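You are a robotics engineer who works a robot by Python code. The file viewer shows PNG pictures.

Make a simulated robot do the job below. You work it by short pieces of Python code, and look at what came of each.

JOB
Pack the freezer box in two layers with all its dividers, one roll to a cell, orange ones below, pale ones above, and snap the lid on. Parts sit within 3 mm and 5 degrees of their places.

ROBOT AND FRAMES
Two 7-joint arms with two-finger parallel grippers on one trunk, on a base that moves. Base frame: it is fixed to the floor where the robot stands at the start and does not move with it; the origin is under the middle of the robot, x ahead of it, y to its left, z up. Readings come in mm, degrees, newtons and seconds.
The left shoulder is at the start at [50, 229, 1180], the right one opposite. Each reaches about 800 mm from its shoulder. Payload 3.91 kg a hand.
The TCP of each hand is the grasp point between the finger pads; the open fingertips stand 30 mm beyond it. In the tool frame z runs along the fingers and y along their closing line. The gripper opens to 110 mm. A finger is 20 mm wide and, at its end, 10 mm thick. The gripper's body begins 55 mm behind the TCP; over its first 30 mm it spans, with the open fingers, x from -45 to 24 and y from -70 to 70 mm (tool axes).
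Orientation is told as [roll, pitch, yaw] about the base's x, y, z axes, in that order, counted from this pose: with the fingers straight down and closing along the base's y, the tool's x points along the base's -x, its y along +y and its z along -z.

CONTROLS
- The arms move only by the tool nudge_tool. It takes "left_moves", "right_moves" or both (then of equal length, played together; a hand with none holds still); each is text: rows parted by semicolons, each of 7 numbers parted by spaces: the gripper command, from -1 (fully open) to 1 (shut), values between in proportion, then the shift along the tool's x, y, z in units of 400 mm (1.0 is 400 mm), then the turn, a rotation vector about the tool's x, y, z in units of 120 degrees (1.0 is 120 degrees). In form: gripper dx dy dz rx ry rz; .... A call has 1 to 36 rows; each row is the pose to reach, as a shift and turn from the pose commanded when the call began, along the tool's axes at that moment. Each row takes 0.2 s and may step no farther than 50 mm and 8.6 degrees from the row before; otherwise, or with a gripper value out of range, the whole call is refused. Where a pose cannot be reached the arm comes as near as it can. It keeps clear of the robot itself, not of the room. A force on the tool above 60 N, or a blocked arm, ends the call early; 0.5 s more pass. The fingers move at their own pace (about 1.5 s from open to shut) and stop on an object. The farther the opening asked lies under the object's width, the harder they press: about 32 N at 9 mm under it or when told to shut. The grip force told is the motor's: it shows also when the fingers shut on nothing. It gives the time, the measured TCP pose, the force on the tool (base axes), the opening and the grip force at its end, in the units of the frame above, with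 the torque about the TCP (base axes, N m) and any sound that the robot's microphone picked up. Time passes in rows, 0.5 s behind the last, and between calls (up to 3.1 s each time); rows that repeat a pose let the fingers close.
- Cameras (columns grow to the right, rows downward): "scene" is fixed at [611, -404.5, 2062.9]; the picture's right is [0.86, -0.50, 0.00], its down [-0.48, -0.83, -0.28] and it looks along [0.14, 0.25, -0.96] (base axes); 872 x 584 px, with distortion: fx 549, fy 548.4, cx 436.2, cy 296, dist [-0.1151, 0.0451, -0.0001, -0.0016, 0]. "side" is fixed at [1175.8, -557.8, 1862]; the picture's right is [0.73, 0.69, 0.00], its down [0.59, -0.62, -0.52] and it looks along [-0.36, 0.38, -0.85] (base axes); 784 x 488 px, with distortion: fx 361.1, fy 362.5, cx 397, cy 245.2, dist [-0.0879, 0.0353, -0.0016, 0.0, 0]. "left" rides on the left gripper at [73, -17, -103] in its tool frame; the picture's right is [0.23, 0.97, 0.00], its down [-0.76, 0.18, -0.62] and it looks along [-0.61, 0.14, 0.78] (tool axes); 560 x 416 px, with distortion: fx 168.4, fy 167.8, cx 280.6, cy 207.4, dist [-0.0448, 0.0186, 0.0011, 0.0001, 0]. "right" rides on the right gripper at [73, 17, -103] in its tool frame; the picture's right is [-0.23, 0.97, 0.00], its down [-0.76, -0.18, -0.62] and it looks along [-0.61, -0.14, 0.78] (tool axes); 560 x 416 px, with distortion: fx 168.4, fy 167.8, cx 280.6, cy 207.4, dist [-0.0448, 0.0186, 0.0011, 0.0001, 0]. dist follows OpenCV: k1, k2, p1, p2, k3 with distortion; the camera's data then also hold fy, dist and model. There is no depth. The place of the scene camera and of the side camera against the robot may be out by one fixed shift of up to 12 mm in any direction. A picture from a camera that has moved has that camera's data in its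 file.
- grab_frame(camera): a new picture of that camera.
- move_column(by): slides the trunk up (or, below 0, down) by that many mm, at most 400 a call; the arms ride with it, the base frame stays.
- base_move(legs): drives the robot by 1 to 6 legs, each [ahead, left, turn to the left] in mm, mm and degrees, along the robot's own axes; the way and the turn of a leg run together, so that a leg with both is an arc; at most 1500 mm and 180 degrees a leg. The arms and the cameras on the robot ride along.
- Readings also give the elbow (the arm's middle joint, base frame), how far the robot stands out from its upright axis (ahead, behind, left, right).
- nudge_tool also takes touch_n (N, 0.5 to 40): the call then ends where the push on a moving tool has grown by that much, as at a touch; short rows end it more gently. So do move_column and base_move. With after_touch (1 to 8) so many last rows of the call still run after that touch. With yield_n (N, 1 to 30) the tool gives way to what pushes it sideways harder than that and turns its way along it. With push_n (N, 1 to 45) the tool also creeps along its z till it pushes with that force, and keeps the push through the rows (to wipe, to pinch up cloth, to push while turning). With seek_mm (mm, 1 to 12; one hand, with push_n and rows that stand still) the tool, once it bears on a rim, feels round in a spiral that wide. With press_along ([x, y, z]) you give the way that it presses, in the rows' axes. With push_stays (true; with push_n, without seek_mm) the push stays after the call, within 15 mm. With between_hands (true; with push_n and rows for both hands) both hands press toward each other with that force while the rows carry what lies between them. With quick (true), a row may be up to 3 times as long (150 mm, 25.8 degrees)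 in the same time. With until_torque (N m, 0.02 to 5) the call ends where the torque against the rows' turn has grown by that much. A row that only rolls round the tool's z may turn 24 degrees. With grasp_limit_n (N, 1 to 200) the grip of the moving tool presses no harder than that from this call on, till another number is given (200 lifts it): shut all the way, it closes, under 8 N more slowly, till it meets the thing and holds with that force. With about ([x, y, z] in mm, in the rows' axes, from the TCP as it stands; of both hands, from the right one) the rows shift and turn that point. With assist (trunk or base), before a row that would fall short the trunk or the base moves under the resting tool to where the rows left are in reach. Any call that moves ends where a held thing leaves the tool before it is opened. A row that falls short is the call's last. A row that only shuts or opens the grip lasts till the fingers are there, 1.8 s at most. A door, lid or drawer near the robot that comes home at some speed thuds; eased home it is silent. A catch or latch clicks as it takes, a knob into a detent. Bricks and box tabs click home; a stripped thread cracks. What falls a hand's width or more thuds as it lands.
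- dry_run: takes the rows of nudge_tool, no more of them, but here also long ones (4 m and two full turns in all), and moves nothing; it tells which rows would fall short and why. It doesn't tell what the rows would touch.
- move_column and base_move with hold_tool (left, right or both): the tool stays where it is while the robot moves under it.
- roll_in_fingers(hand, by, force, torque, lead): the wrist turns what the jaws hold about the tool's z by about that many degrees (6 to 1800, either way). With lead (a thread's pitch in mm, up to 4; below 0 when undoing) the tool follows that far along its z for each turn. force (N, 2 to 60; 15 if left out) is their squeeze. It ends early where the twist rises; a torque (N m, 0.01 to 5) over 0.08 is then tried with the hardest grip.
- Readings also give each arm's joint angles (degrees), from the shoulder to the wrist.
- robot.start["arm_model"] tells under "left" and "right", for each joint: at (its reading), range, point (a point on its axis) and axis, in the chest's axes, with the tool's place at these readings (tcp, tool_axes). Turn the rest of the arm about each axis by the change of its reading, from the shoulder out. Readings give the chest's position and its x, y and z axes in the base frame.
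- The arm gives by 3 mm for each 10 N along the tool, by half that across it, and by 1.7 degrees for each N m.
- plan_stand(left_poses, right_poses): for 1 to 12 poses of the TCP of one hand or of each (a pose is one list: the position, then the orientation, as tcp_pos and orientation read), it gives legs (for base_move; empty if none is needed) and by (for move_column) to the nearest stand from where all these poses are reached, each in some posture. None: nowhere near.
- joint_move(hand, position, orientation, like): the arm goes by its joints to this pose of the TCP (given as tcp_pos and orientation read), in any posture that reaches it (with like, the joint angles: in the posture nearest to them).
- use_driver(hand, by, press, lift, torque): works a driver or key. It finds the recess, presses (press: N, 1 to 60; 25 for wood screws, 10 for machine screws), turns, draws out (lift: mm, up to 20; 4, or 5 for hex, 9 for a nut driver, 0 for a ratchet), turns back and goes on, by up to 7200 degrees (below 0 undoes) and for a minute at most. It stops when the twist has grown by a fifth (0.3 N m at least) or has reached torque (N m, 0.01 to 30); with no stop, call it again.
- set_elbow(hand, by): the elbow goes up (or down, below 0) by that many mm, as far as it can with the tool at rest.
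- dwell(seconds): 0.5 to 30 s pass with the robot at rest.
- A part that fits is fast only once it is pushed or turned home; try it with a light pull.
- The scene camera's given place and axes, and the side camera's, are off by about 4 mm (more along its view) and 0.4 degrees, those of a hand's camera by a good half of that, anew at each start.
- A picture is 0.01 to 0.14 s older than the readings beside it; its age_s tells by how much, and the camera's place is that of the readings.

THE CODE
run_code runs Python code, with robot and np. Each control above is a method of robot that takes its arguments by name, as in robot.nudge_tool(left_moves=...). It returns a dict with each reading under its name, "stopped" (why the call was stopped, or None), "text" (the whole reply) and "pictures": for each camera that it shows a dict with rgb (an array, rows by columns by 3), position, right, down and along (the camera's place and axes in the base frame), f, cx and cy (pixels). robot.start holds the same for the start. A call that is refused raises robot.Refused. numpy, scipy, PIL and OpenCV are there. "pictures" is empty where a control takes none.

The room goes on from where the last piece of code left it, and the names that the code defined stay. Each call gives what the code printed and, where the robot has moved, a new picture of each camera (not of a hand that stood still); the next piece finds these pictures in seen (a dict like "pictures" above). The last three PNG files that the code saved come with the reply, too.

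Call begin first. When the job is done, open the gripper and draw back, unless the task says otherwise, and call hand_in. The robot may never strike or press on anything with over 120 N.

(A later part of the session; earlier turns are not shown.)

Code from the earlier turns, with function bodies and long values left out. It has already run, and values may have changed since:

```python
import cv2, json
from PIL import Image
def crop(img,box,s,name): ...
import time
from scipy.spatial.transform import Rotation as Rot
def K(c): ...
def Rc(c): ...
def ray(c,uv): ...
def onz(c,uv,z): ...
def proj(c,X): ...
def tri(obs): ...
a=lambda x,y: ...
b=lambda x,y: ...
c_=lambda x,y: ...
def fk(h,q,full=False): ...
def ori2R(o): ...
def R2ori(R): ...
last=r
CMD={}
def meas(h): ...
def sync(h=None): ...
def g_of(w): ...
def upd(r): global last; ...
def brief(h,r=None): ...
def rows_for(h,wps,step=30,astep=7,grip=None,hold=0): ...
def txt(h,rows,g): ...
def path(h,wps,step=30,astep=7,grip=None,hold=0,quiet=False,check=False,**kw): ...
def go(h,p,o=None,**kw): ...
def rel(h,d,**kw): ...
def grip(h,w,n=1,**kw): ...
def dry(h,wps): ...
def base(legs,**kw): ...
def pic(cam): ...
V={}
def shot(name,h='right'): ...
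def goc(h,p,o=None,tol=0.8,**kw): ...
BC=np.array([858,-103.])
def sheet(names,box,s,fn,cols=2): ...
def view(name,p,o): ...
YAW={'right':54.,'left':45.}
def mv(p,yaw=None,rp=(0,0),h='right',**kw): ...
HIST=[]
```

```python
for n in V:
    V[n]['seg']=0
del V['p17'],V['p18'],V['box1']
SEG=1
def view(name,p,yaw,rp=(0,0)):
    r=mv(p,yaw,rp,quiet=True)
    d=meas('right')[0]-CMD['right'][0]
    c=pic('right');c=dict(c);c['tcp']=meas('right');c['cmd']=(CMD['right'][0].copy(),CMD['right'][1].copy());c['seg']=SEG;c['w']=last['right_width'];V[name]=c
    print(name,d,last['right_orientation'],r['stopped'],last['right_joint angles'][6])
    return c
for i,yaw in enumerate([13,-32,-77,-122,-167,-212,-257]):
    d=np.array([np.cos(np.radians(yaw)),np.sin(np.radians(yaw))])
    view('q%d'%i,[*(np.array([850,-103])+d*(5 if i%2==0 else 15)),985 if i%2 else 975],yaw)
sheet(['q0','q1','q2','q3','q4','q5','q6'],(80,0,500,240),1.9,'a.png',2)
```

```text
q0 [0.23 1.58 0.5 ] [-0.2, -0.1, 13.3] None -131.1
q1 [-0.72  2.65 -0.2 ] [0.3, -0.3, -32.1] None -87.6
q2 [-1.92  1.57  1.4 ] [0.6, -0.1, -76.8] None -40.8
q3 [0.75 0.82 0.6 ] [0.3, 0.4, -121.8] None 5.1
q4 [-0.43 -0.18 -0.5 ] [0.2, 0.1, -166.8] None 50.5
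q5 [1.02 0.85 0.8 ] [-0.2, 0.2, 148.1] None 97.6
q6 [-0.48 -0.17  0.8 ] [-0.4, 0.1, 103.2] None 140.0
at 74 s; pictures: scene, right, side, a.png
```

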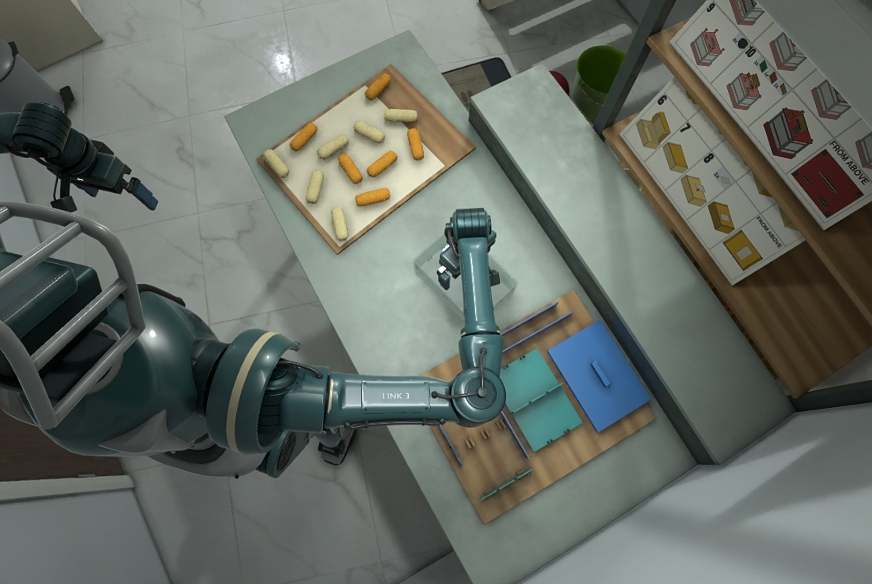

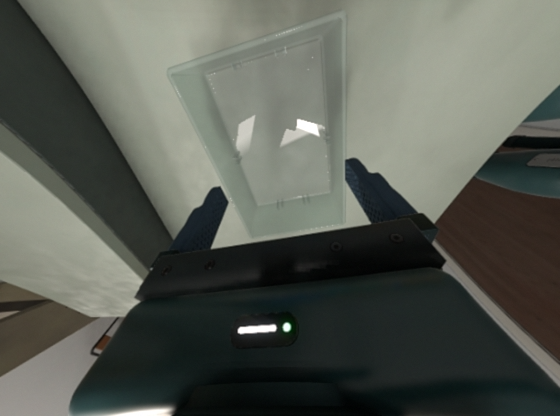

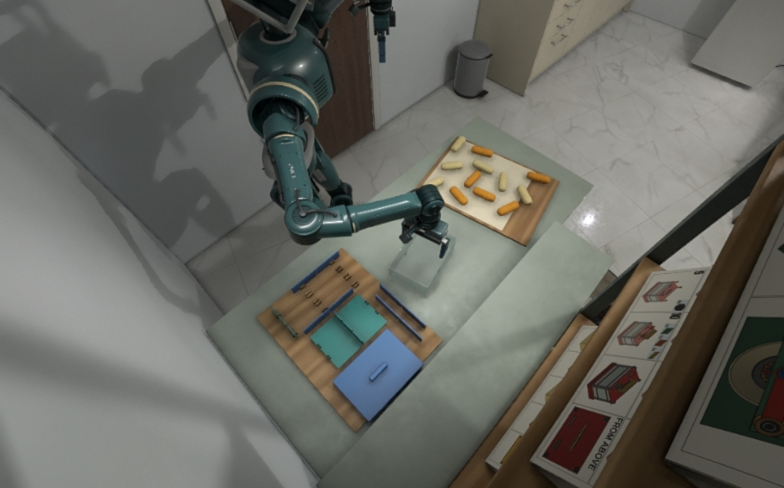

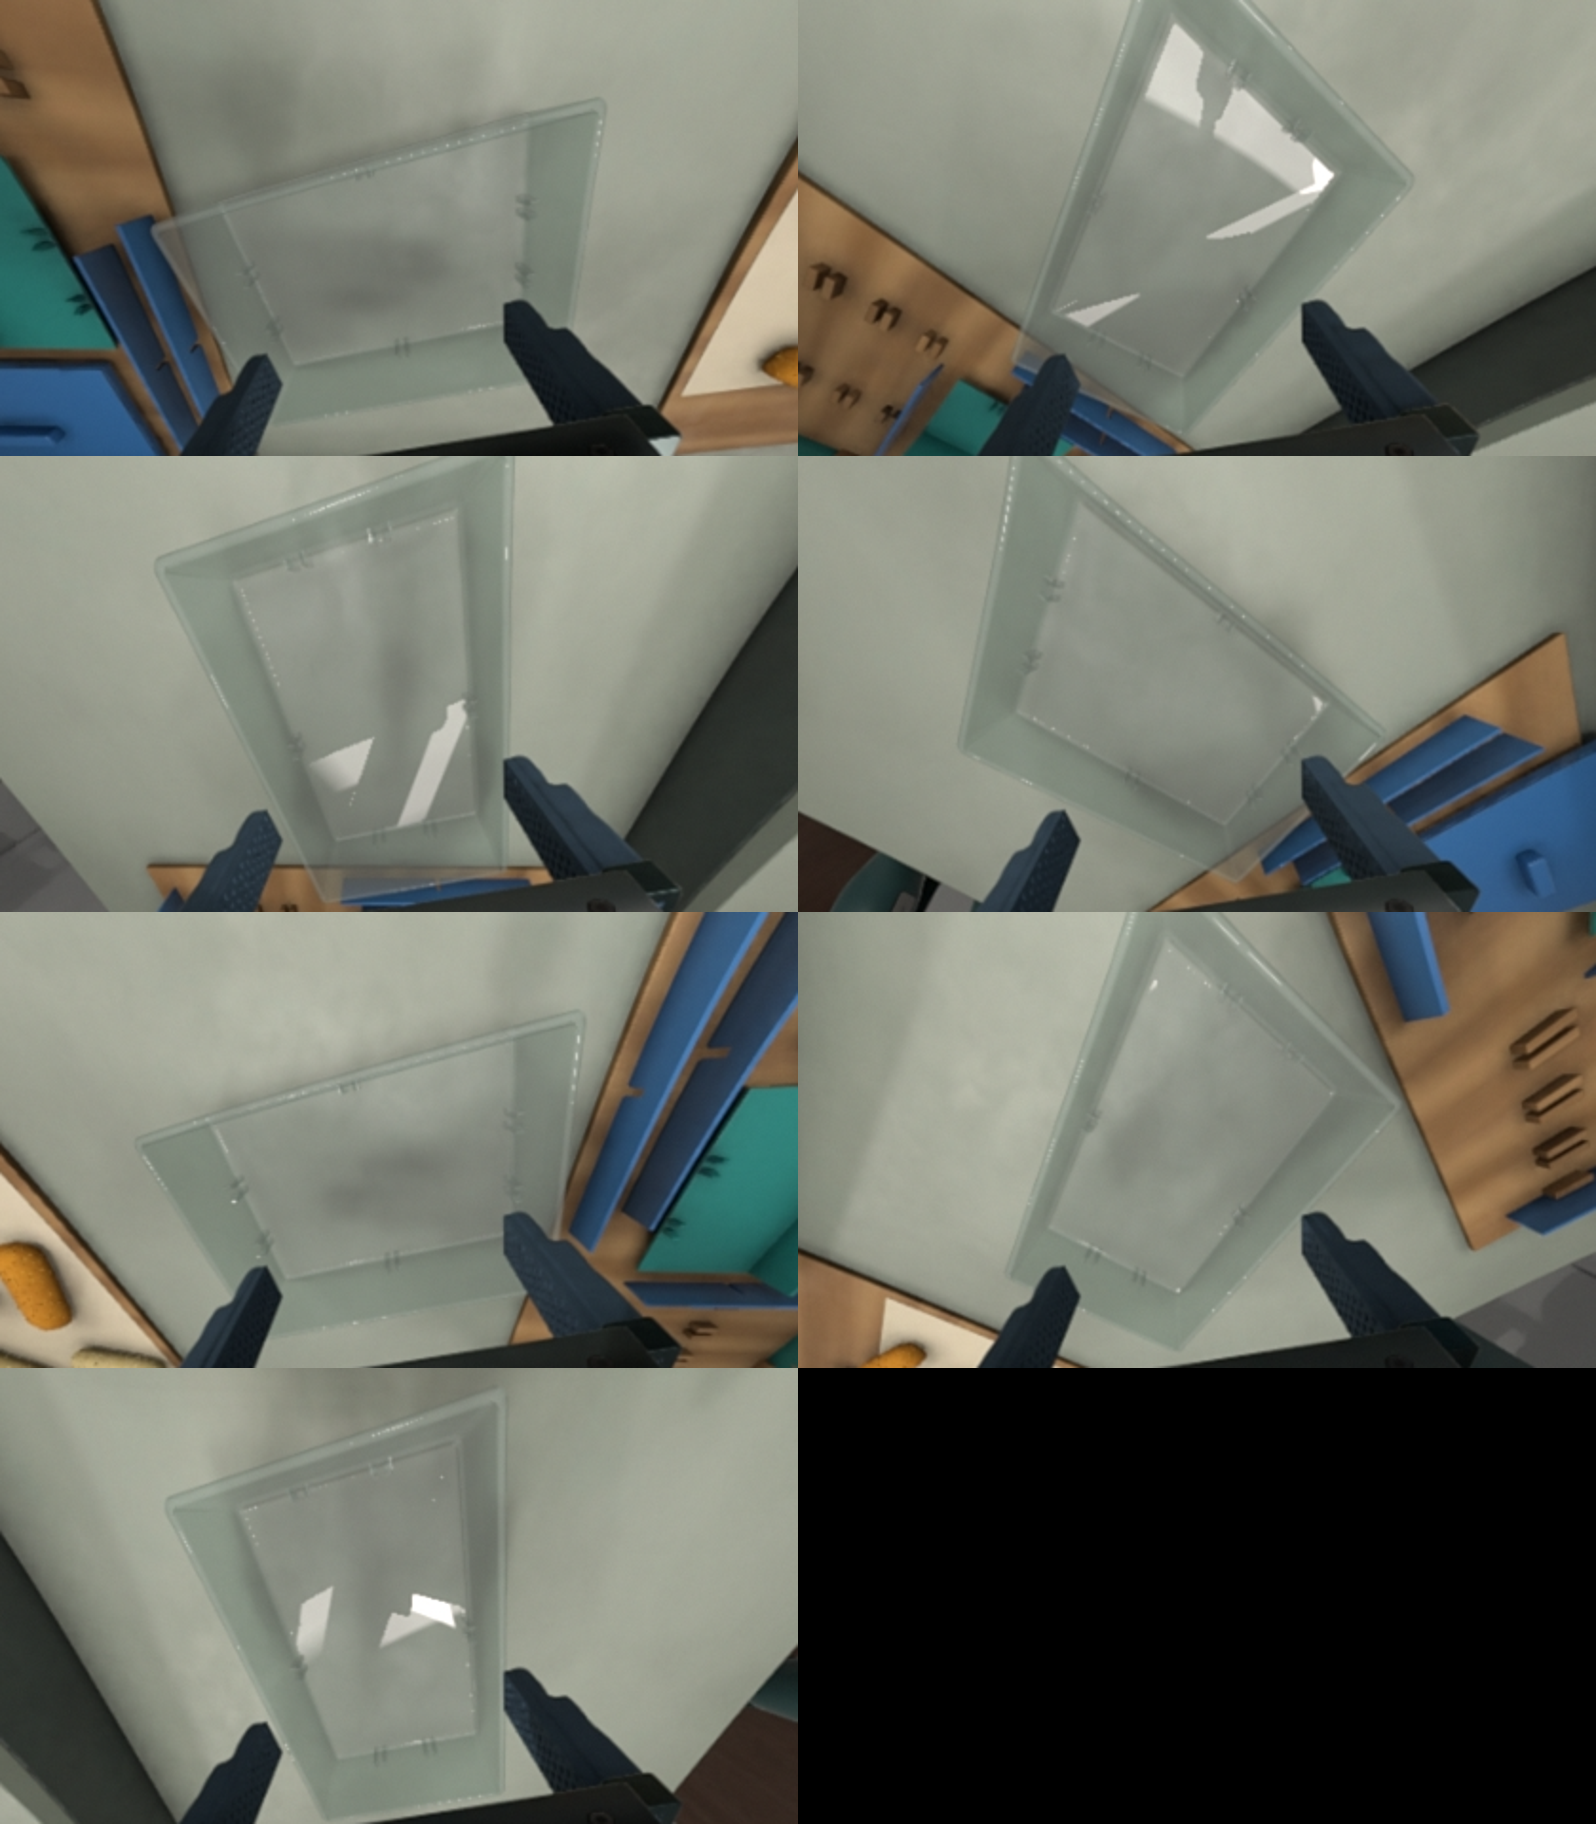

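```python
f26=lambda x,y,oy=0:(60+x/2.6-.5,(y-oy)/2.6-.5)
f15=lambda x,y,ox,oy:((x-ox)/1.5-.5,(y-oy)/1.5-.5)
print('plate FL',tri([(V['p3'],f26(686,7)),(V['p10'],f15(1108,546,840,390)),(V['p14'],f15(1348,160,840,0)),(V['p2'],f26(571,990,624))]))
print('plate NR',tri([(V['p3'],f26(497,533)),(V['p5'],f26(751,271)),(V['p9'],f15(421,465,0,390)),(V['p11'],f15(586,860,0,780))]))
print('lid NL',tri([(V['p3'],f26(742,60)),(V['p10'],f15(1107,513,840,390)),(V['p13'],f15(327,167,0,0)),(V['p1'],f26(645,331))]))
print('board NR',tri([(V['p5'],f26(441,491)),(V['p6'],f26(327,998,624)),(V['p7'],f15(239,151,0,0))]))
print('board FL',tri([(V['p2'],f26(952,661,624)),(V['p12'],f15(1100,1019,840,780)),(V['p15'],f15(496,700,0,390))]))
print('C1',tri([(V['p2'],f26(287,897,624)),(V['p1'],f26(496,529)),(V['p15'],f15(403,439,0,390))]))
print('C2',tri([(V['p2'],f26(806,753,624)),(V['p1'],f26(445,107)),(V['p15'],f15(480,682,0,390))]))
print('G1',tri([(V['p5'],f26(415,428)),(V['p6'],f26(365,941,624)),(V['p9'],f15(487,676,0,390))]))
print('G2',tri([(V['p5'],f26(704,370)),(V['p6'],f26(629,1092,624)),(V['p9'],f15(474,503,0,390))]))
f4=lambda x,y:(120+x/4-.5,y/4-.5)
print('box NR top',tri([(V['box13'],f4(95,302)),(V['box-77'],f4(492,868))]))
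print('box FL top',tri([(V['box13'],f4(1040,680)),(V['box-167'],f4(82,373))]))
print('box FR floor',tri([(V['box13'],f4(443,693)),(V['box-77'],f4(820,685)),(V['box-167'],f4(905,160))]))
print('box NL floor',tri([(V['box13'],f4(945,95)),(V['box-77'],f4(274,135)),(V['box-167'],f4(428,717))]))
```

```text
plate FL (array([ 907.18, -319.3 ,  857.73]), [1.2, 2.2, 0.3, 0.9])
plate NR (array([ 779.28, -503.3 ,  858.87]), [0.5, 1.7, 1.0, 1.2])
lid NL (array([ 922.66, -335.67,  866.27]), [0.5, 0.6, 1.8, 1.6])
board NR (array([ 614.22, -576.72,  845.2 ]), [1.3, 0.5, 1.0])
board FL (array([1061.06, -244.92,  844.3 ]), [0.3, 1.4, 1.4])
C1 (array([ 814.89, -253.33,  882.23]), [0.6, 1.9, 1.9])
C2 (array([ 998.24, -256.84,  882.4 ]), [1.9, 1.7, 1.1])
G1 (array([ 633.9 , -526.2 ,  882.73]), [1.0, 0.9, 1.1])
G2 (array([ 753.63, -528.3 ,  883.22]), [2.4, 1.6, 0.9])
box NR top (array([ 810.52, -207.28,  919.71]), [1.8, 1.8])
box FL top (array([891.78,   7.46, 919.12]), [2.2, 2.2])
box FR floor (array([ 932.18, -179.12,  846.78]), [2.1, 0.5, 2.5])
box NL floor (array([770.09, -24.38, 848.38]), [1.1, 1.0, 2.0])
at 74 s; pictures: none, as the robot has not moved
```

```python
src = r'''
from scipy.optimize import least_squares
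from scipy.ndimage import map_coordinates, gaussian_filter1d
import itertools
TC0=np.array([73,17,-103.])
_f=np.array([-0.6056,-0.1426,0.7829]);_r=np.array([-0.2274,0.9738,0.0])
def rv(v): return Rot.from_rotvec(np.radians(v)).as_matrix()
RC0=Rot.from_matrix([c['tcp'][1].T@Rc(c).T for c in V.values()]).mean().as_matrix()
INT={k:V['q0'][k] for k in ['f','fy','cx','cy','dist']}
def mkcam(p,R,he,img=None):
    Rcw=R@rv(he[3:6])@RC0
    c=dict(INT);c.update(position=p+R@(TC0+he[:3]),right=Rcw[:,0],down=Rcw[:,1],along=Rcw[:,2],rgb=img);return c
PIV=np.array([850,-200,950.])
def applyG(g,p,R):
    Q=rv(g[3:6]);return PIV+Q@(p-PIV)+g[:3],Q@R
SG=np.array(list(itertools.product([-1,1],repeat=3)),float)
EDG=[(i,j) for i in range(8) for j in range(i+1,8) if np.abs(SG[i]-SG[j]).sum()==2]
def Rz(a): a=np.radians(a);return np.array([[np.cos(a),-np.sin(a),0],[np.sin(a),np.cos(a),0],[0,0,1]])
def cub(o,U):   # o: cx,cy,yaw,lx,ly,z0,z1 ; U in [-1,1]^3
    return (U*np.array([o[3]/2,o[4]/2,(o[6]-o[5])/2]))@Rz(o[2]).T+np.array([o[0],o[1],(o[5]+o[6])/2])
def sil(o,cp):
    q=Rz(o[2]).T@(cp-np.array([o[0],o[1],(o[5]+o[6])/2]));hs=np.array([o[3]/2,o[4]/2,(o[6]-o[5])/2]);out=[]
    for i,j in EDG:
        ax=[k for k in range(3) if SG[i][k]==SG[j][k]]
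        fr=[SG[i][k]*q[k]>hs[k] for k in ax]
        if fr[0]!=fr[1]: out.append((i,j))
    return out
def hits(o,cp,X):
    R=Rz(o[2]);c0=np.array([o[0],o[1],(o[5]+o[6])/2]);hs=np.array([o[3]/2,o[4]/2,(o[6]-o[5])/2])+0.7
    a=(cp-c0)@R;d=(X-cp)@R;d=np.where(np.abs(d)<1e-9,1e-9,d)
    t1=(-hs-a)/d;t2=(hs-a)/d;tn=np.minimum(t1,t2).max(1);tf=np.maximum(t1,t2).min(1)
    return (tn<tf)&(tn<0.995)&(tf>0)
def gmask():
    m=np.ones((416,560),np.uint8)
    cv2.fillPoly(m,[np.array([(0,416),(60,416),(130,295),(150,255),(168,245),(188,207),(215,183),(224,184),(231,202),(214,248),(375,222),(343,180),(343,157),(358,155),(385,172),(415,210),(433,212),(448,262),(560,380),(560,416)])],0)
    return cv2.erode(m,np.ones((5,5),np.uint8),borderValue=1)
GM=gmask()
def score(rgb,kind):
    R,G,B=rgb[...,0],rgb[...,1],rgb[...,2];s=R+G+B+15
    if kind=='blue': return (B-R)/s
    if kind=='green': return (G-R)/s
    if kind=='wood': return (R-G)/s
def find_edges(c,o,kind,others=(),rng=3.,sp=5.,mask=None,edges=None,tf=None):
    img=c['rgb'].astype(float);cp=c['position'];out=[];mask=GM if mask is None else mask
    cen=cub(o,np.zeros((1,3)))
    for i,j in (edges or sil(o,cp)):
        L=np.linalg.norm(cub(o,SG[[i]])-cub(o,SG[[j]]))
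        if L<8: continue
        n=max(2,int(L/sp));t=np.linspace(2.5/L,1-2.5/L,n)[:,None]
        U=SG[i]*(1-t)+SG[j]*t;X=cub(o,U)
        q=(X-cp)@Rc(c).T
        ok=(q[:,2]>20)&(np.hypot(q[:,0],q[:,1])<1.9*q[:,2])
        for o2 in others: ok&=~hits(o2,cp,X)
        if not ok.any(): continue
        U,X=U[ok],X[ok]
        uv=proj(c,X);e=cub(o,SG[[j]])-cub(o,SG[[i]]);e/=np.linalg.norm(e)
        tg=proj(c,X+e*0.5)-uv;tg/=np.linalg.norm(tg,axis=1)[:,None];nr=np.c_[-tg[:,1],tg[:,0]]
        ins=proj(c,X+(cen-X)*0.01)-uv; nr*=-np.sign((ins*nr).sum(1))[:,None]
        s=np.arange(-rng-2.5,rng+2.51,0.25)
        for k in range(len(U)):
            pts=uv[k]+s[:,None]*nr[k]
            if pts.min()<1 or pts[:,0].max()>img.shape[1]-2 or pts[:,1].max()>img.shape[0]-2: continue
            if not mask[pts[:,1].astype(int),pts[:,0].astype(int)].all(): continue
            pr=np.mean([np.stack([map_coordinates(img[...,ch],[pts[:,1]+w*tg[k,1],pts[:,0]+w*tg[k,0]],order=1) for ch in range(3)],1) for w in (-1,0,1)],0)
            if kind in('blue','green','wood'):
                sc=score(pr,kind);lin={'blue':pr[:,2]-pr[:,0],'green':pr[:,1]-pr[:,0],'wood':pr[:,0]-pr[:,1]}[kind]
                g=-np.gradient(gaussian_filter1d(sc,2));thr=0.004 if kind!='wood' else 0.002
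            else:
                lum=pr.sum(1)+15; sc=-(pr[:,0]+pr[:,2]*0.0)/ (pr[:,1]+5) if kind=='boxc' else -np.log(lum)
                g=-np.gradient(gaussian_filter1d(sc,2));thr=0.0012
            gi=g[10:-10];m=int(np.argmax(gi))+10
            if g[m]<thr or m<=10 or m>=len(s)-11: continue
            if kind in('blue','green','wood'):
                a,b=sc[m-7],sc[m+7]
                if kind=='blue' and not(a>0.05 and b<0.03): continue
                if kind=='green' and not(a>0.06 and b<0.04): continue
                if kind=='wood' and not(a>0.03 and b<0.02 and b>-0.05): continue
                # half-level crossing in colour space
                ci,co=pr[m-7],pr[m+7];w=(pr[m-7:m+8]-co)@(ci-co)/((ci-co)@(ci-co))
                kk=np.where((w[:-1]>=.5)&(w[1:]<.5))[0]
                if len(kk)!=1: continue
                kk=kk[0];off=s[m-7+kk]+0.25*(w[kk]-.5)/(w[kk]-w[kk+1])
            else:
                den=g[m-1]-2*g[m]+g[m+1];off=s[m]+0.25*(0.5*(g[m-1]-g[m+1])/den if den<0 else 0)
            out.append((*U[k],*(uv[k]+off*nr[k]),*nr[k]))
    return np.array(out).reshape(-1,7)
def overlay(c,objs,box,s,pts=None,alledges=False,lines=()):
    im=np.array(Image.fromarray(c['rgb']).crop(box).resize((int((box[2]-box[0])*s),int((box[3]-box[1])*s)),Image.BICUBIC))
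    T=lambda uv:((uv+.5-np.array(box[:2]))*s-.5)
    def ln(X,col):
        q=(X-c['position'])@Rc(c).T;ok=(q[:,2]>10)&(np.hypot(q[:,0],q[:,1])<2.1*q[:,2])
        if ok.sum()>1: cv2.polylines(im,[np.round(T(proj(c,X[ok]))*8).astype(np.int32)],False,col,1,cv2.LINE_AA,3)
    t=np.linspace(0,1,25)[:,None]
    for o in objs:
        for i,j in (EDG if alledges else sil(o,c['position'])): ln(cub(o,SG[i]*(1-t)+SG[j]*t),(255,0,0))
    for a,b in lines: ln(np.array(a)*(1-t)+np.array(b)*t,(255,255,0))
    if pts is not None:
        for uv in T(pts): cv2.circle(im,tuple(np.round(uv).astype(int)),1,(255,255,0),-1)
    return im
def save(ims,fn,cols=1):
    ims=list(ims)
    while len(ims)%cols: ims.append(np.zeros_like(ims[0]))
    Image.fromarray(np.vstack([np.hstack(ims[i:i+cols]) for i in range(0,len(ims),cols)])).save(fn)
'''
exec(src)
OB={'board':[838,-411,-0.6,442,336,840,847],'plate':[843,-411,-0.8,125,185,855,858],'lid':[991,-438,-0.8,140,202,856,866],
'A':[637,-357,89,184,3,848,882],'B':[764,-413,89,184,3,848,882],'C':[906.5,-255,-1.1,184,3,848,882],'D':[924,-290,-1.1,184,3,848,882],'G':[694,-527,-1,122,3,848,882],
'fin':[843,-411,-0.8,123,3,858,892],'box':[851,-100,13,131,193,842,920]}
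OB={k:np.array(v,float) for k,v in OB.items()}
KIND={'board':'wood','plate':'green','lid':'blue','A':'blue','B':'blue','C':'blue','D':'blue','G':'green','fin':'green','box':'box'}
save([overlay(V[n],OB.values(),(60,0,500,240),1.8) for n in ['p2','p3','p4','p5','p10','p15','q2','q4']],'a.png',2)
```

```text
at 74 s; pictures: a.png
```

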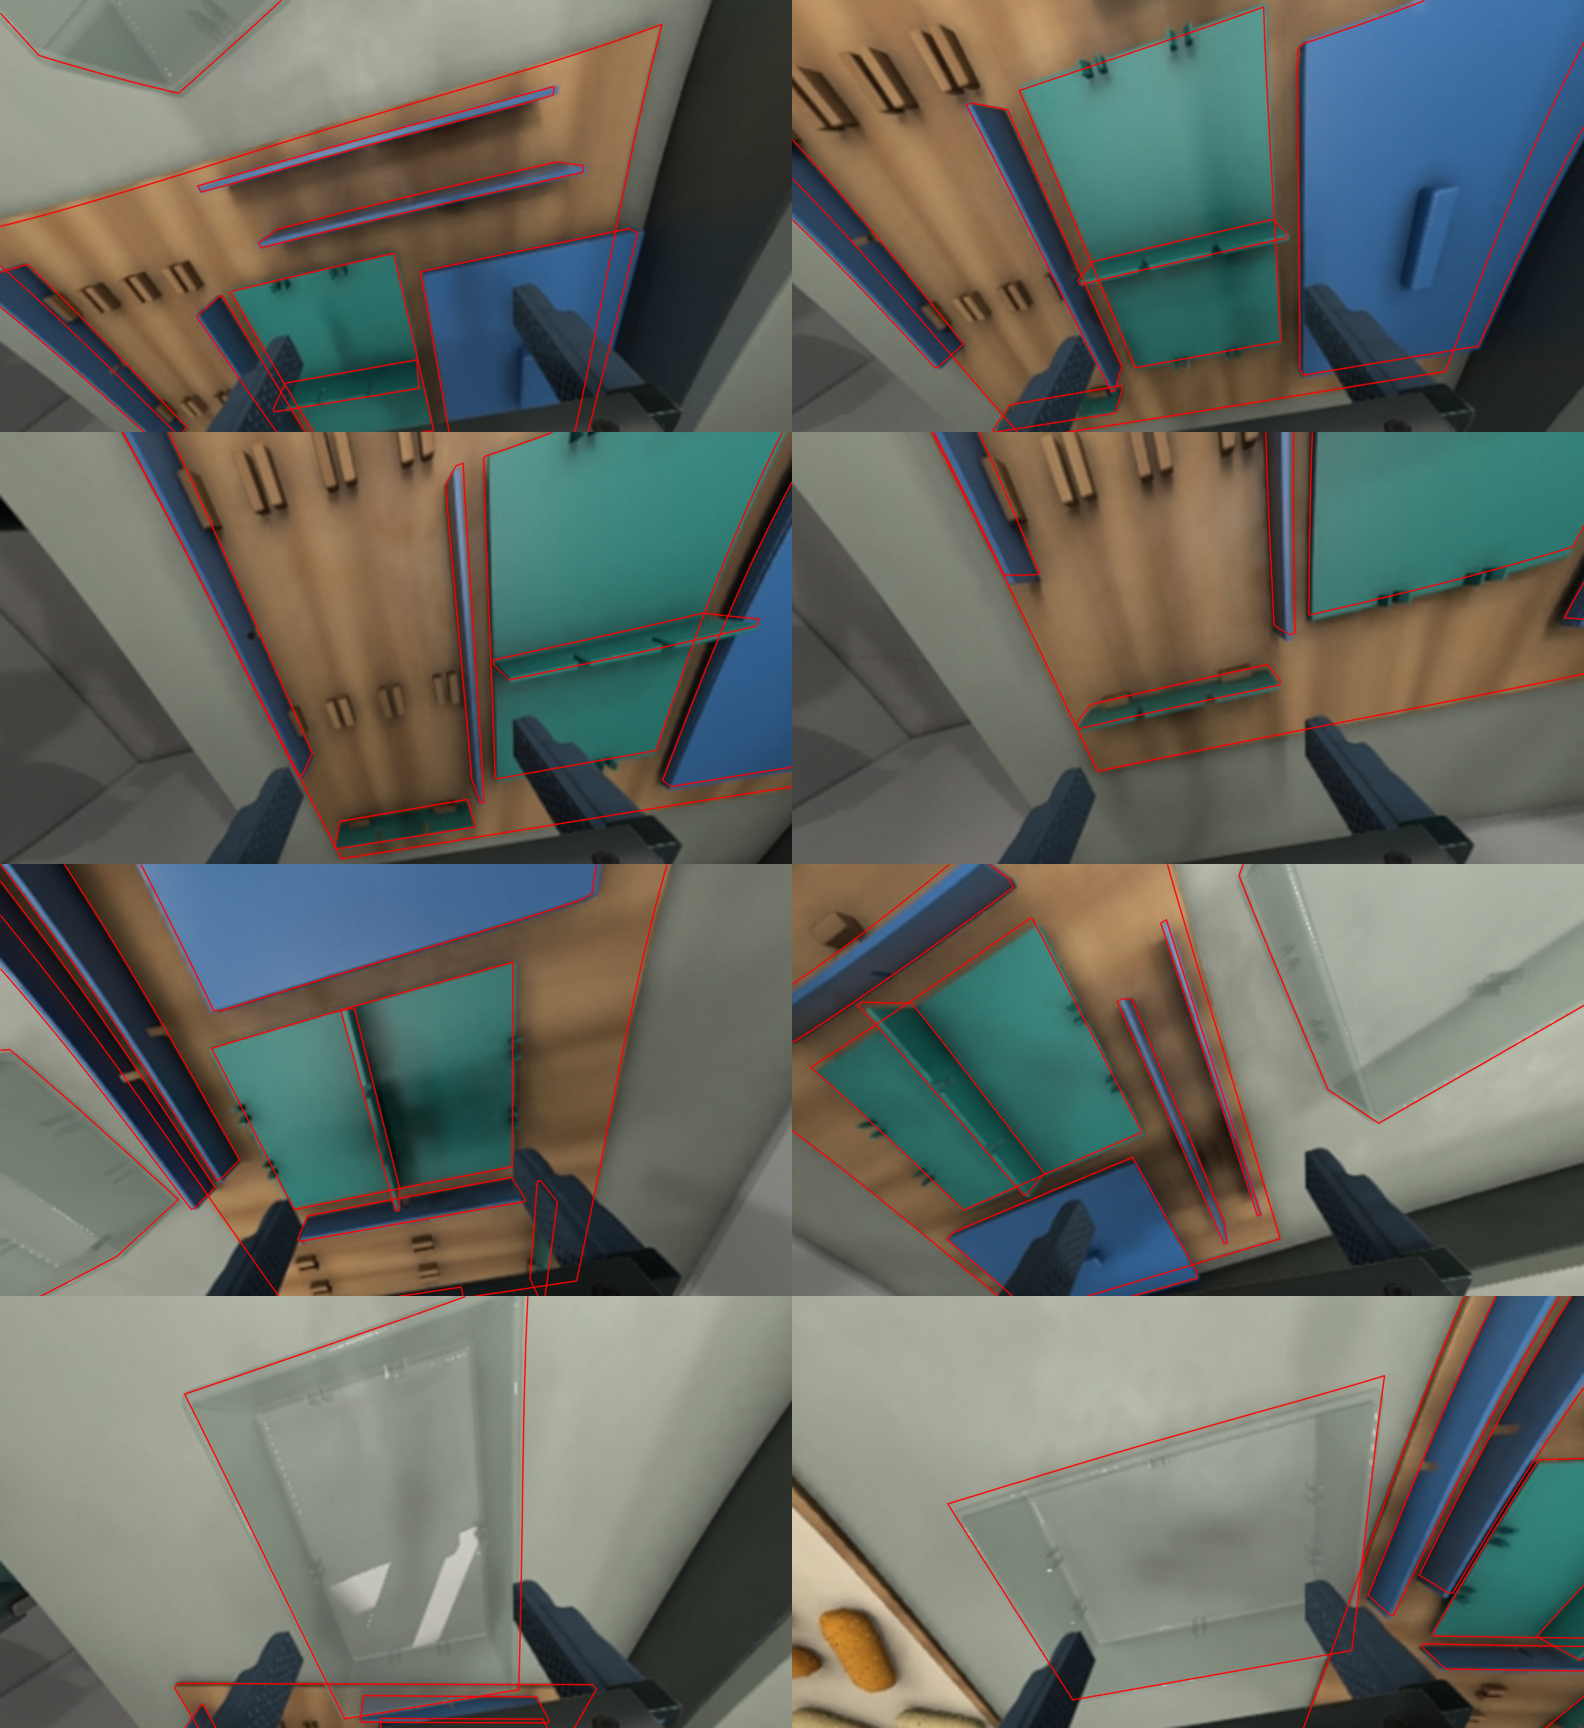

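```python
src2=r'''
from scipy.sparse import lil_matrix
HE=np.zeros(6);GS={0:np.array([-3,-.5,0,0,0,0.]),1:np.array([0,1,0.5,0,0,0.])};DV={n:np.zeros(6) for n in V}
def vpose(n,gs=None,dv=None):
    c=V[n];g=(gs or GS)[c['seg']];d=(dv or DV).get(n,np.zeros(6))
    p,R=applyG(g,*c['cmd']);return p+d[:3],rv(d[3:])@R
def vcam(n): return mkcam(*vpose(n),HE,V[n]['rgb'])
def collect(names,objs,rng):
    E={}
    for n in names:
        c=vcam(n)
        for k in objs:
            oth=[OB[j] for j in OB if j!=k and j!='board']
            e=find_edges(c,OB[k],KIND[k],oth,rng=rng,sp=6 if k!='board' else 10)
            if len(e): E[n,k]=e
    return E
def BA(names,objs,E,free_he=True,sdv=(0.6,0.12),nfev=25):
    segs=sorted({V[n]['seg'] for n in names})
    x0=np.concatenate([HE,*[GS[s] for s in segs],*[DV.get(n,np.zeros(6)) for n in names],*[OB[k] for k in objs]])
    iG=6;iV=iG+6*len(segs);iO=iV+6*len(names);ob0={k:OB[k].copy() for k in objs};he0=HE.copy()
    def unpack(x): return x[:6],{s:x[iG+6*i:iG+6*i+6] for i,s in enumerate(segs)},{n:x[iV+6*i:iV+6*i+6] for i,n in enumerate(names)},{k:x[iO+7*i:iO+7*i+7] for i,k in enumerate(objs)}
    def res(x,sp=False):
        he,gs,dv,ob=unpack(x);out=[];dep=[]
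        out.append(he/np.array([2.5]*3+[.3]*3) if free_he else (he-he0)*1000);dep.append(list(range(6)))
        for i,n in enumerate(names):
            p,R=vpose(n,gs,dv);c=mkcam(p,R,he);v=V[n];si=iG+6*segs.index(v['seg']);dd=list(range(6))+list(range(si,si+6))+list(range(iV+6*i,iV+6*i+6))
            out.append(np.r_[dv[n][:3]/sdv[0],dv[n][3:]/sdv[1],(p-v['tcp'][0])/1.,Rot.from_matrix(R@v['tcp'][1].T).as_rotvec(degrees=True)/.12,(p+R@TC0-v['position'])/1.]);dep.append(dd)
            for j,k in enumerate(objs):
                if (n,k) in E:
                    e=E[n,k];r=((proj(c,cub(ob[k],e[:,:3]))-e[:,3:5])*e[:,5:7]).sum(1)/0.35
                    r=np.sign(r)*np.sqrt(np.log1p(r*r))
                    out.append(r*0.7);dep.append(dd+list(range(iO+7*j,iO+7*j+7)))
        for j,k in enumerate(objs): out.append((ob[k]-ob0[k])/10);dep.append(list(range(iO+7*j,iO+7*j+7)))
        if sp:
            S=lil_matrix((sum(map(len,out)),len(x)),dtype=int);a=0
            for o,d in zip(out,dep): S[a:a+len(o),d]=1;a+=len(o)
            return S
        return np.concatenate(out)
    S=res(x0,True).tocsr()
    from scipy.optimize._numdiff import approx_derivative,group_columns
    grp=group_columns(S);x=x0.copy();f=res(x);lam=1e-4
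    for it in range(nfev):
        J=approx_derivative(res,x,method='2-point',abs_step=1e-4,f0=f,sparsity=(S,grp));H=(J.T@J).toarray();g=J.T@f
        while True:
            dx=-np.linalg.solve(H+lam*np.diag(np.diag(H))*1e-2,g);f2=res(x+dx)
            if f2@f2<f@f or lam>1e4: break
            lam*=10
        gain=f@f-f2@f2;x=x+dx;f=f2;lam=max(lam/10,1e-6)
        if gain<0.3: break
    he,gs,dv,ob=unpack(x);HE[:]=he;GS.update(gs);DV.update(dv);OB.update(ob)
    sd=np.sqrt(np.diag(np.linalg.inv(H)))
    return f@f/len(f),unpack(sd)
'''
exec(src2)
names=list(V);objs=[k for k in OB if k not in('box','fin')]
t=time.time()
for rng in [4,2.5]:
    E=collect(names,objs,rng);q,sd=BA(names,objs,E,nfev=12);print(rng,q,sum(map(len,E.values())),time.time()-t)
print('HE',HE,sd[0]);print(GS)
for k in objs: print(k,OB[k],sd[3][k])
for n in names: print(n,DV[n])
```

```text
4 0.3991085532831032 6004 18.982967853546143
2.5 0.2212837232450663 6082 30.45800232887268
HE [ 2.93  0.31 -0.13  0.12 -0.38  0.02] [0.14 0.12 1.79 0.02 0.03 0.04]
{0: array([-2.64, -1.19,  0.07,  0.07, -0.01, -0.22]), 1: array([-0.01,  0.2 ,  0.83, -0.01, -0.36,  0.14])}
board [ 836.06 -409.51   -1.04  438.57  339.03  862.14  847.91] [0.21 0.19 0.04 0.38 0.29 7.97 1.79]
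plate [ 844.23 -409.87   -0.94  124.16  187.94  857.3   859.26] [0.18 0.18 0.05 0.11 0.16 1.79 1.79]
lid [1000.35 -437.01   -1.02  157.7   203.76  856.4   868.22] [4.47 0.26 0.06 8.93 0.33 1.79 1.8 ]
A [ 637.1  -356.44   88.94  185.76    3.33  848.87  880.25] [0.22 0.23 0.05 0.22 0.16 1.79 1.79]
B [ 763.54 -412.09   89.02  185.66    3.09  849.35  881.33] [0.18 0.2  0.05 0.23 0.07 1.79 1.79]
C [ 906.5  -253.97   -1.02  185.6     3.2   849.15  881.32] [0.19 0.17 0.05 0.24 0.09 1.79 1.79]
D [ 923.71 -288.8    -1.32  185.69    2.95  848.96  882.02] [0.2  0.17 0.05 0.27 0.11 1.79 1.79]
G [ 694.1  -527.29   -0.99  122.49    3.26  848.94  880.34] [0.26 0.25 0.07 0.22 0.12 1.8  1.8 ]
box13 [ 1.03  0.71 -0.75 -0.16  0.01 -0.08]
box-32 [ 0.15  0.31  0.12 -0.13  0.01  0.21]
box-77 [ 0.   -0.09  0.66 -0.23 -0.08 -0.05]
box-122 [-0.37  0.01  0.16  0.03 -0.04 -0.11]
box-167 [-0.7  -0.68 -0.31  0.19  0.04 -0.08]
p1 [0.07 0.   0.79 0.26 0.19 0.21]
p2 [ 0.43 -0.11  0.52  0.13  0.18  0.04]
p3 [-0.78 -0.04 -0.33  0.16  0.04 -0.1 ]
p4 [-1.1  -0.57 -0.86 -0.07 -0.21 -0.08]
p5 [ 0.09  0.69 -1.66  0.08 -0.11 -0.06]
p6 [ 0.64  0.13 -0.25 -0.04 -0.07  0.11]
p7 [-0.19  0.98  0.41 -0.03  0.17  0.13]
p8 [ 0.55 -0.46  0.63 -0.09 -0.08 -0.11]
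p9 [ 0.55 -0.18  0.15 -0.13  0.07 -0.12]
p10 [ 0.58  0.73  0.97 -0.15  0.02 -0.01]
p11 [ 0.68  0.12  0.5  -0.06  0.21 -0.2 ]
p12 [ 0.07 -0.16  0.61 -0.01 -0.09 -0.23]
p13 [ 0.09 -0.46  1.04  0.26  0.12  0.2 ]
p14 [-0.81 -0.27 -0.92  0.04 -0.05 -0.05]
p15 [ 0.1  -1.14 -0.68 -0.21  0.01  0.28]
p16 [-1.06  0.48 -0.78  0.08 -0.06  0.13]
q0 [ 0.32  0.32 -0.18 -0.13  0.11  0.14]
q1 [-0.21  0.75  0.28  0.12  0.04 -0.17]
q2 [-0.56  0.08  0.15  0.07 -0.17  0.04]
q3 [ 0.44 -0.35  0.11  0.06 -0.09  0.  ]
q4 [-0.28 -0.62 -0.38 -0.17  0.08 -0.03]
q5 [ 0.32  0.07  0.04  0.05  0.05 -0.02]
q6 [-0.04 -0.25 -0.02  0.01 -0.03  0.03]
at 74 s; pictures: none, as the robot has not moved
```

```python
OB['board'][5]=842;OB['lid'][[0,3]]=[991.5,140]
def rect(c,o,z,ext=(80,110),s=4,mask=None):
    # top view in the frame of o: columns = local -y (right of robot), rows = local -x (toward robot)
    xs=np.arange(ext[0],-ext[0],-1/s)-.5/s;ys=np.arange(ext[1],-ext[1],-1/s)-.5/s
    Y,X=np.meshgrid(ys,xs);Pp=np.c_[X.ravel(),Y.ravel(),np.zeros(X.size)]@Rz(o[2]).T+np.array([o[0],o[1],z])
    uv=proj(c,Pp).reshape(*X.shape,2).astype(np.float32)
    im=cv2.remap(c['rgb'],uv[...,0],uv[...,1],cv2.INTER_CUBIC)
    m=cv2.remap(GM if mask is None else mask,uv[...,0],uv[...,1],cv2.INTER_NEAREST)
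    return im,m
bn=[n for n in V if n[0] in 'bq']
def avg(names,o,z,ext=(80,110),s=4,gain=4):
    A=0;W=0
    for n in names:
        im,m=rect(vcam(n),o,z,ext,s);im=im.astype(np.float32);hp=im-cv2.GaussianBlur(im,(0,0),5*s)
        m=cv2.erode(m,np.ones((9,9),np.uint8))
        A=A+np.clip(hp,-15,15)*m[...,None];W=W+m[...,None]
    return np.clip(128+gain*A/np.maximum(W,1),0,255).astype(np.uint8)
OB['box']=np.array([851,-100,13,131,193,843,917.])
KIND['box']='boxc'
objs=[k for k in OB if k!='fin']
for rng in [5,3,2.5]:
    E=collect(names,objs,rng);q,sd=BA(names,objs,E,nfev=10);print(rng,q,sum(map(len,E.values())),OB['box'],sd[3]['box'])
print('HE',HE,GS)
for k in objs: print(k,OB[k])
save([overlay(vcam(n),[OB['box']],(100,0,460,240),2.2,pts=E[n,'box'][:,3:5]) for n in ['q0','q2','q4','q6']],'a.png',2)
save([avg(bn,OB['box'],848,gain=10),avg(bn,OB['box'],OB['box'][6],gain=10)],'b.png',1)
```

```text
5 0.3882168982254997 7660 [ 850.43 -100.63   13.01  132.35  193.65  841.07  919.78] [0.18 0.19 0.04 0.15 0.22 1.73 1.72]
3 0.3092539149070362 7606 [ 850.41 -100.78   13.02  132.7   194.25  841.27  919.4 ] [0.18 0.18 0.04 0.15 0.21 1.73 1.72]
2.5 0.2832009373170466 7561 [ 850.41 -100.84   13.01  132.81  194.34  841.34  919.25] [0.18 0.18 0.04 0.15 0.21 1.73 1.72]
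HE [ 2.65  0.2  -0.08  0.09 -0.34  0.04] {0: array([-2.64, -1.21,  0.01,  0.06, -0.  , -0.22]), 1: array([ 0.02,  0.15,  0.93, -0.01, -0.36,  0.16])}
board [ 836.02 -409.67   -1.05  438.63  339.09  840.56  847.71]
plate [ 844.21 -409.99   -0.97  124.09  187.86  857.08  859.22]
lid [ 991.95 -437.23   -1.    141.08  204.4   856.28  867.72]
A [ 637.06 -356.49   88.93  185.86    3.33  848.7   880.08]
B [ 763.51 -412.18   89.    185.67    3.08  849.2   881.21]
C [ 906.48 -254.07   -1.05  185.57    3.2   848.85  881.06]
D [ 923.71 -288.94   -1.35  185.63    2.99  848.74  881.77]
G [ 694.06 -527.35   -1.01  122.44    3.23  848.83  880.26]
box [ 850.41 -100.84   13.01  132.81  194.34  841.34  919.25]
at 74 s; pictures: a.png, b.png
```

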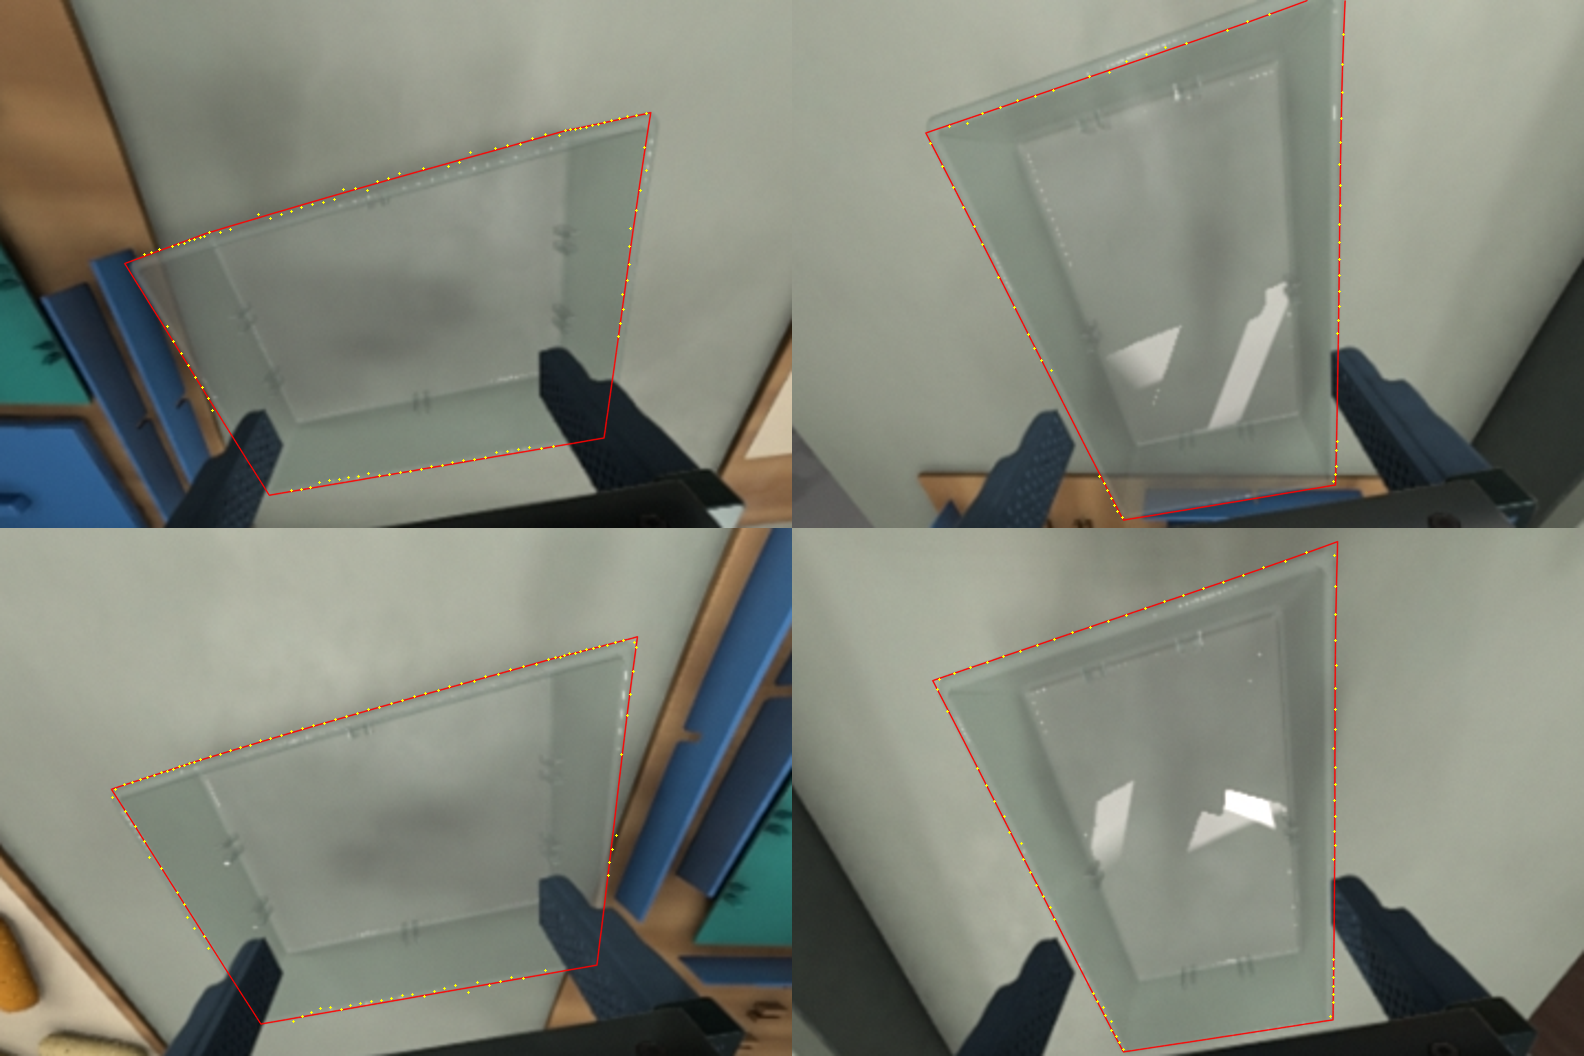

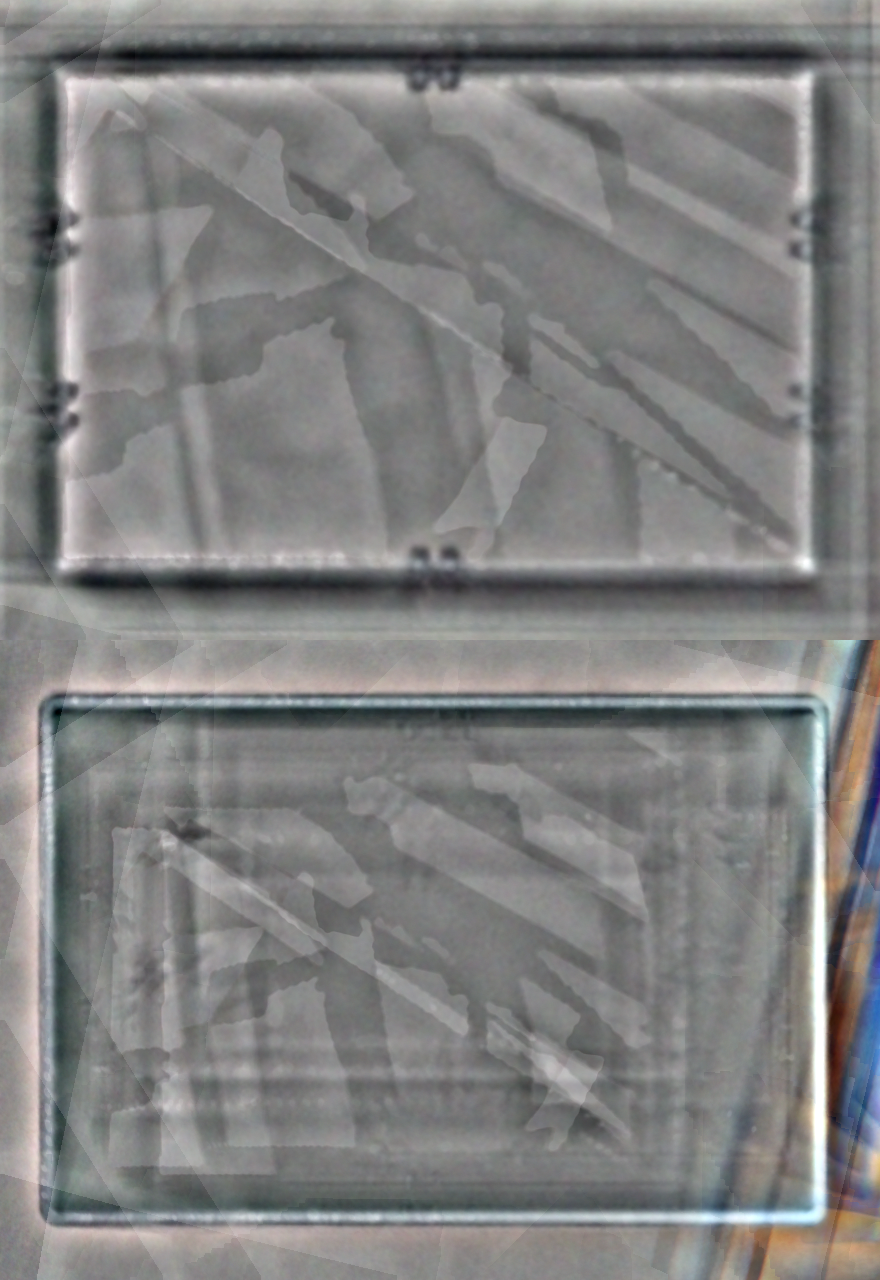

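```python
OB['box'][:2]+=Rz(13)[:2,:2]@np.array([0.1,1.3]);OB['box'][4]=197.3
objs=[k for k in OB if k not in('fin','box')]
E=collect(names,objs,2.5);q,sd=BA(names,objs,E,nfev=10);print(q,HE,GS)
def face(c,org,ex,ey,w,h,s):
    us=np.arange(-w/2,w/2,1/s)+.5/s;vs=np.arange(h/2,-h/2,-1/s)-.5/s
    Uu,Vv=np.meshgrid(us,vs);Pp=np.array(org)+Uu.ravel()[:,None]*np.array(ex)+Vv.ravel()[:,None]*np.array(ey)
    uv=proj(c,Pp).reshape(*Uu.shape,2).astype(np.float32)
    return cv2.remap(c['rgb'],uv[...,0],uv[...,1],cv2.INTER_CUBIC)
def dface(n,k,w=200,h=50,s=6):
    c=vcam(n);o=OB[k];R=Rz(o[2]);side=np.sign((c['position']-np.array([o[0],o[1],0]))@R[:,1])
    return face(c,np.array([o[0],o[1],(o[5]+o[6])/2])+R[:,1]*side*1.5,R[:,0],[0,0,1],w,h,s)
save([dface('q4','C'),dface('box-167','C'),dface('p14','C'),dface('p3','A'),dface('p11','G'),dface('p14','G'),],'a.png',1)
o=OB['box'];R=Rz(o[2])
def stretch(im): 
    g=im.astype(float);lo,hi=np.percentile(g,[0.5,99.5]);return np.clip((g-lo)/(hi-lo)*255,0,255).astype(np.uint8)
ims=[]
for n,sg in [('box-167',1),('q4',1),('q0',1),('q4',-1),('box13',-1),('p13',-1),('p10',-1),('p1',1)]:
    ims.append(stretch(face(vcam(n),np.array([o[0],o[1],865])+R[:,1]*sg*93,R[:,0],[0,0,1],100,50,7)))
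save(ims,'b.png',2)
```

```text
0.21670150284242518 [ 2.95  0.32  0.02  0.12 -0.39  0.02] {0: array([-2.64, -1.17,  0.05,  0.07, -0.  , -0.22]), 1: array([-0.01,  0.16,  0.85, -0.  , -0.35,  0.15])}
at 74 s; pictures: a.png, b.png
```

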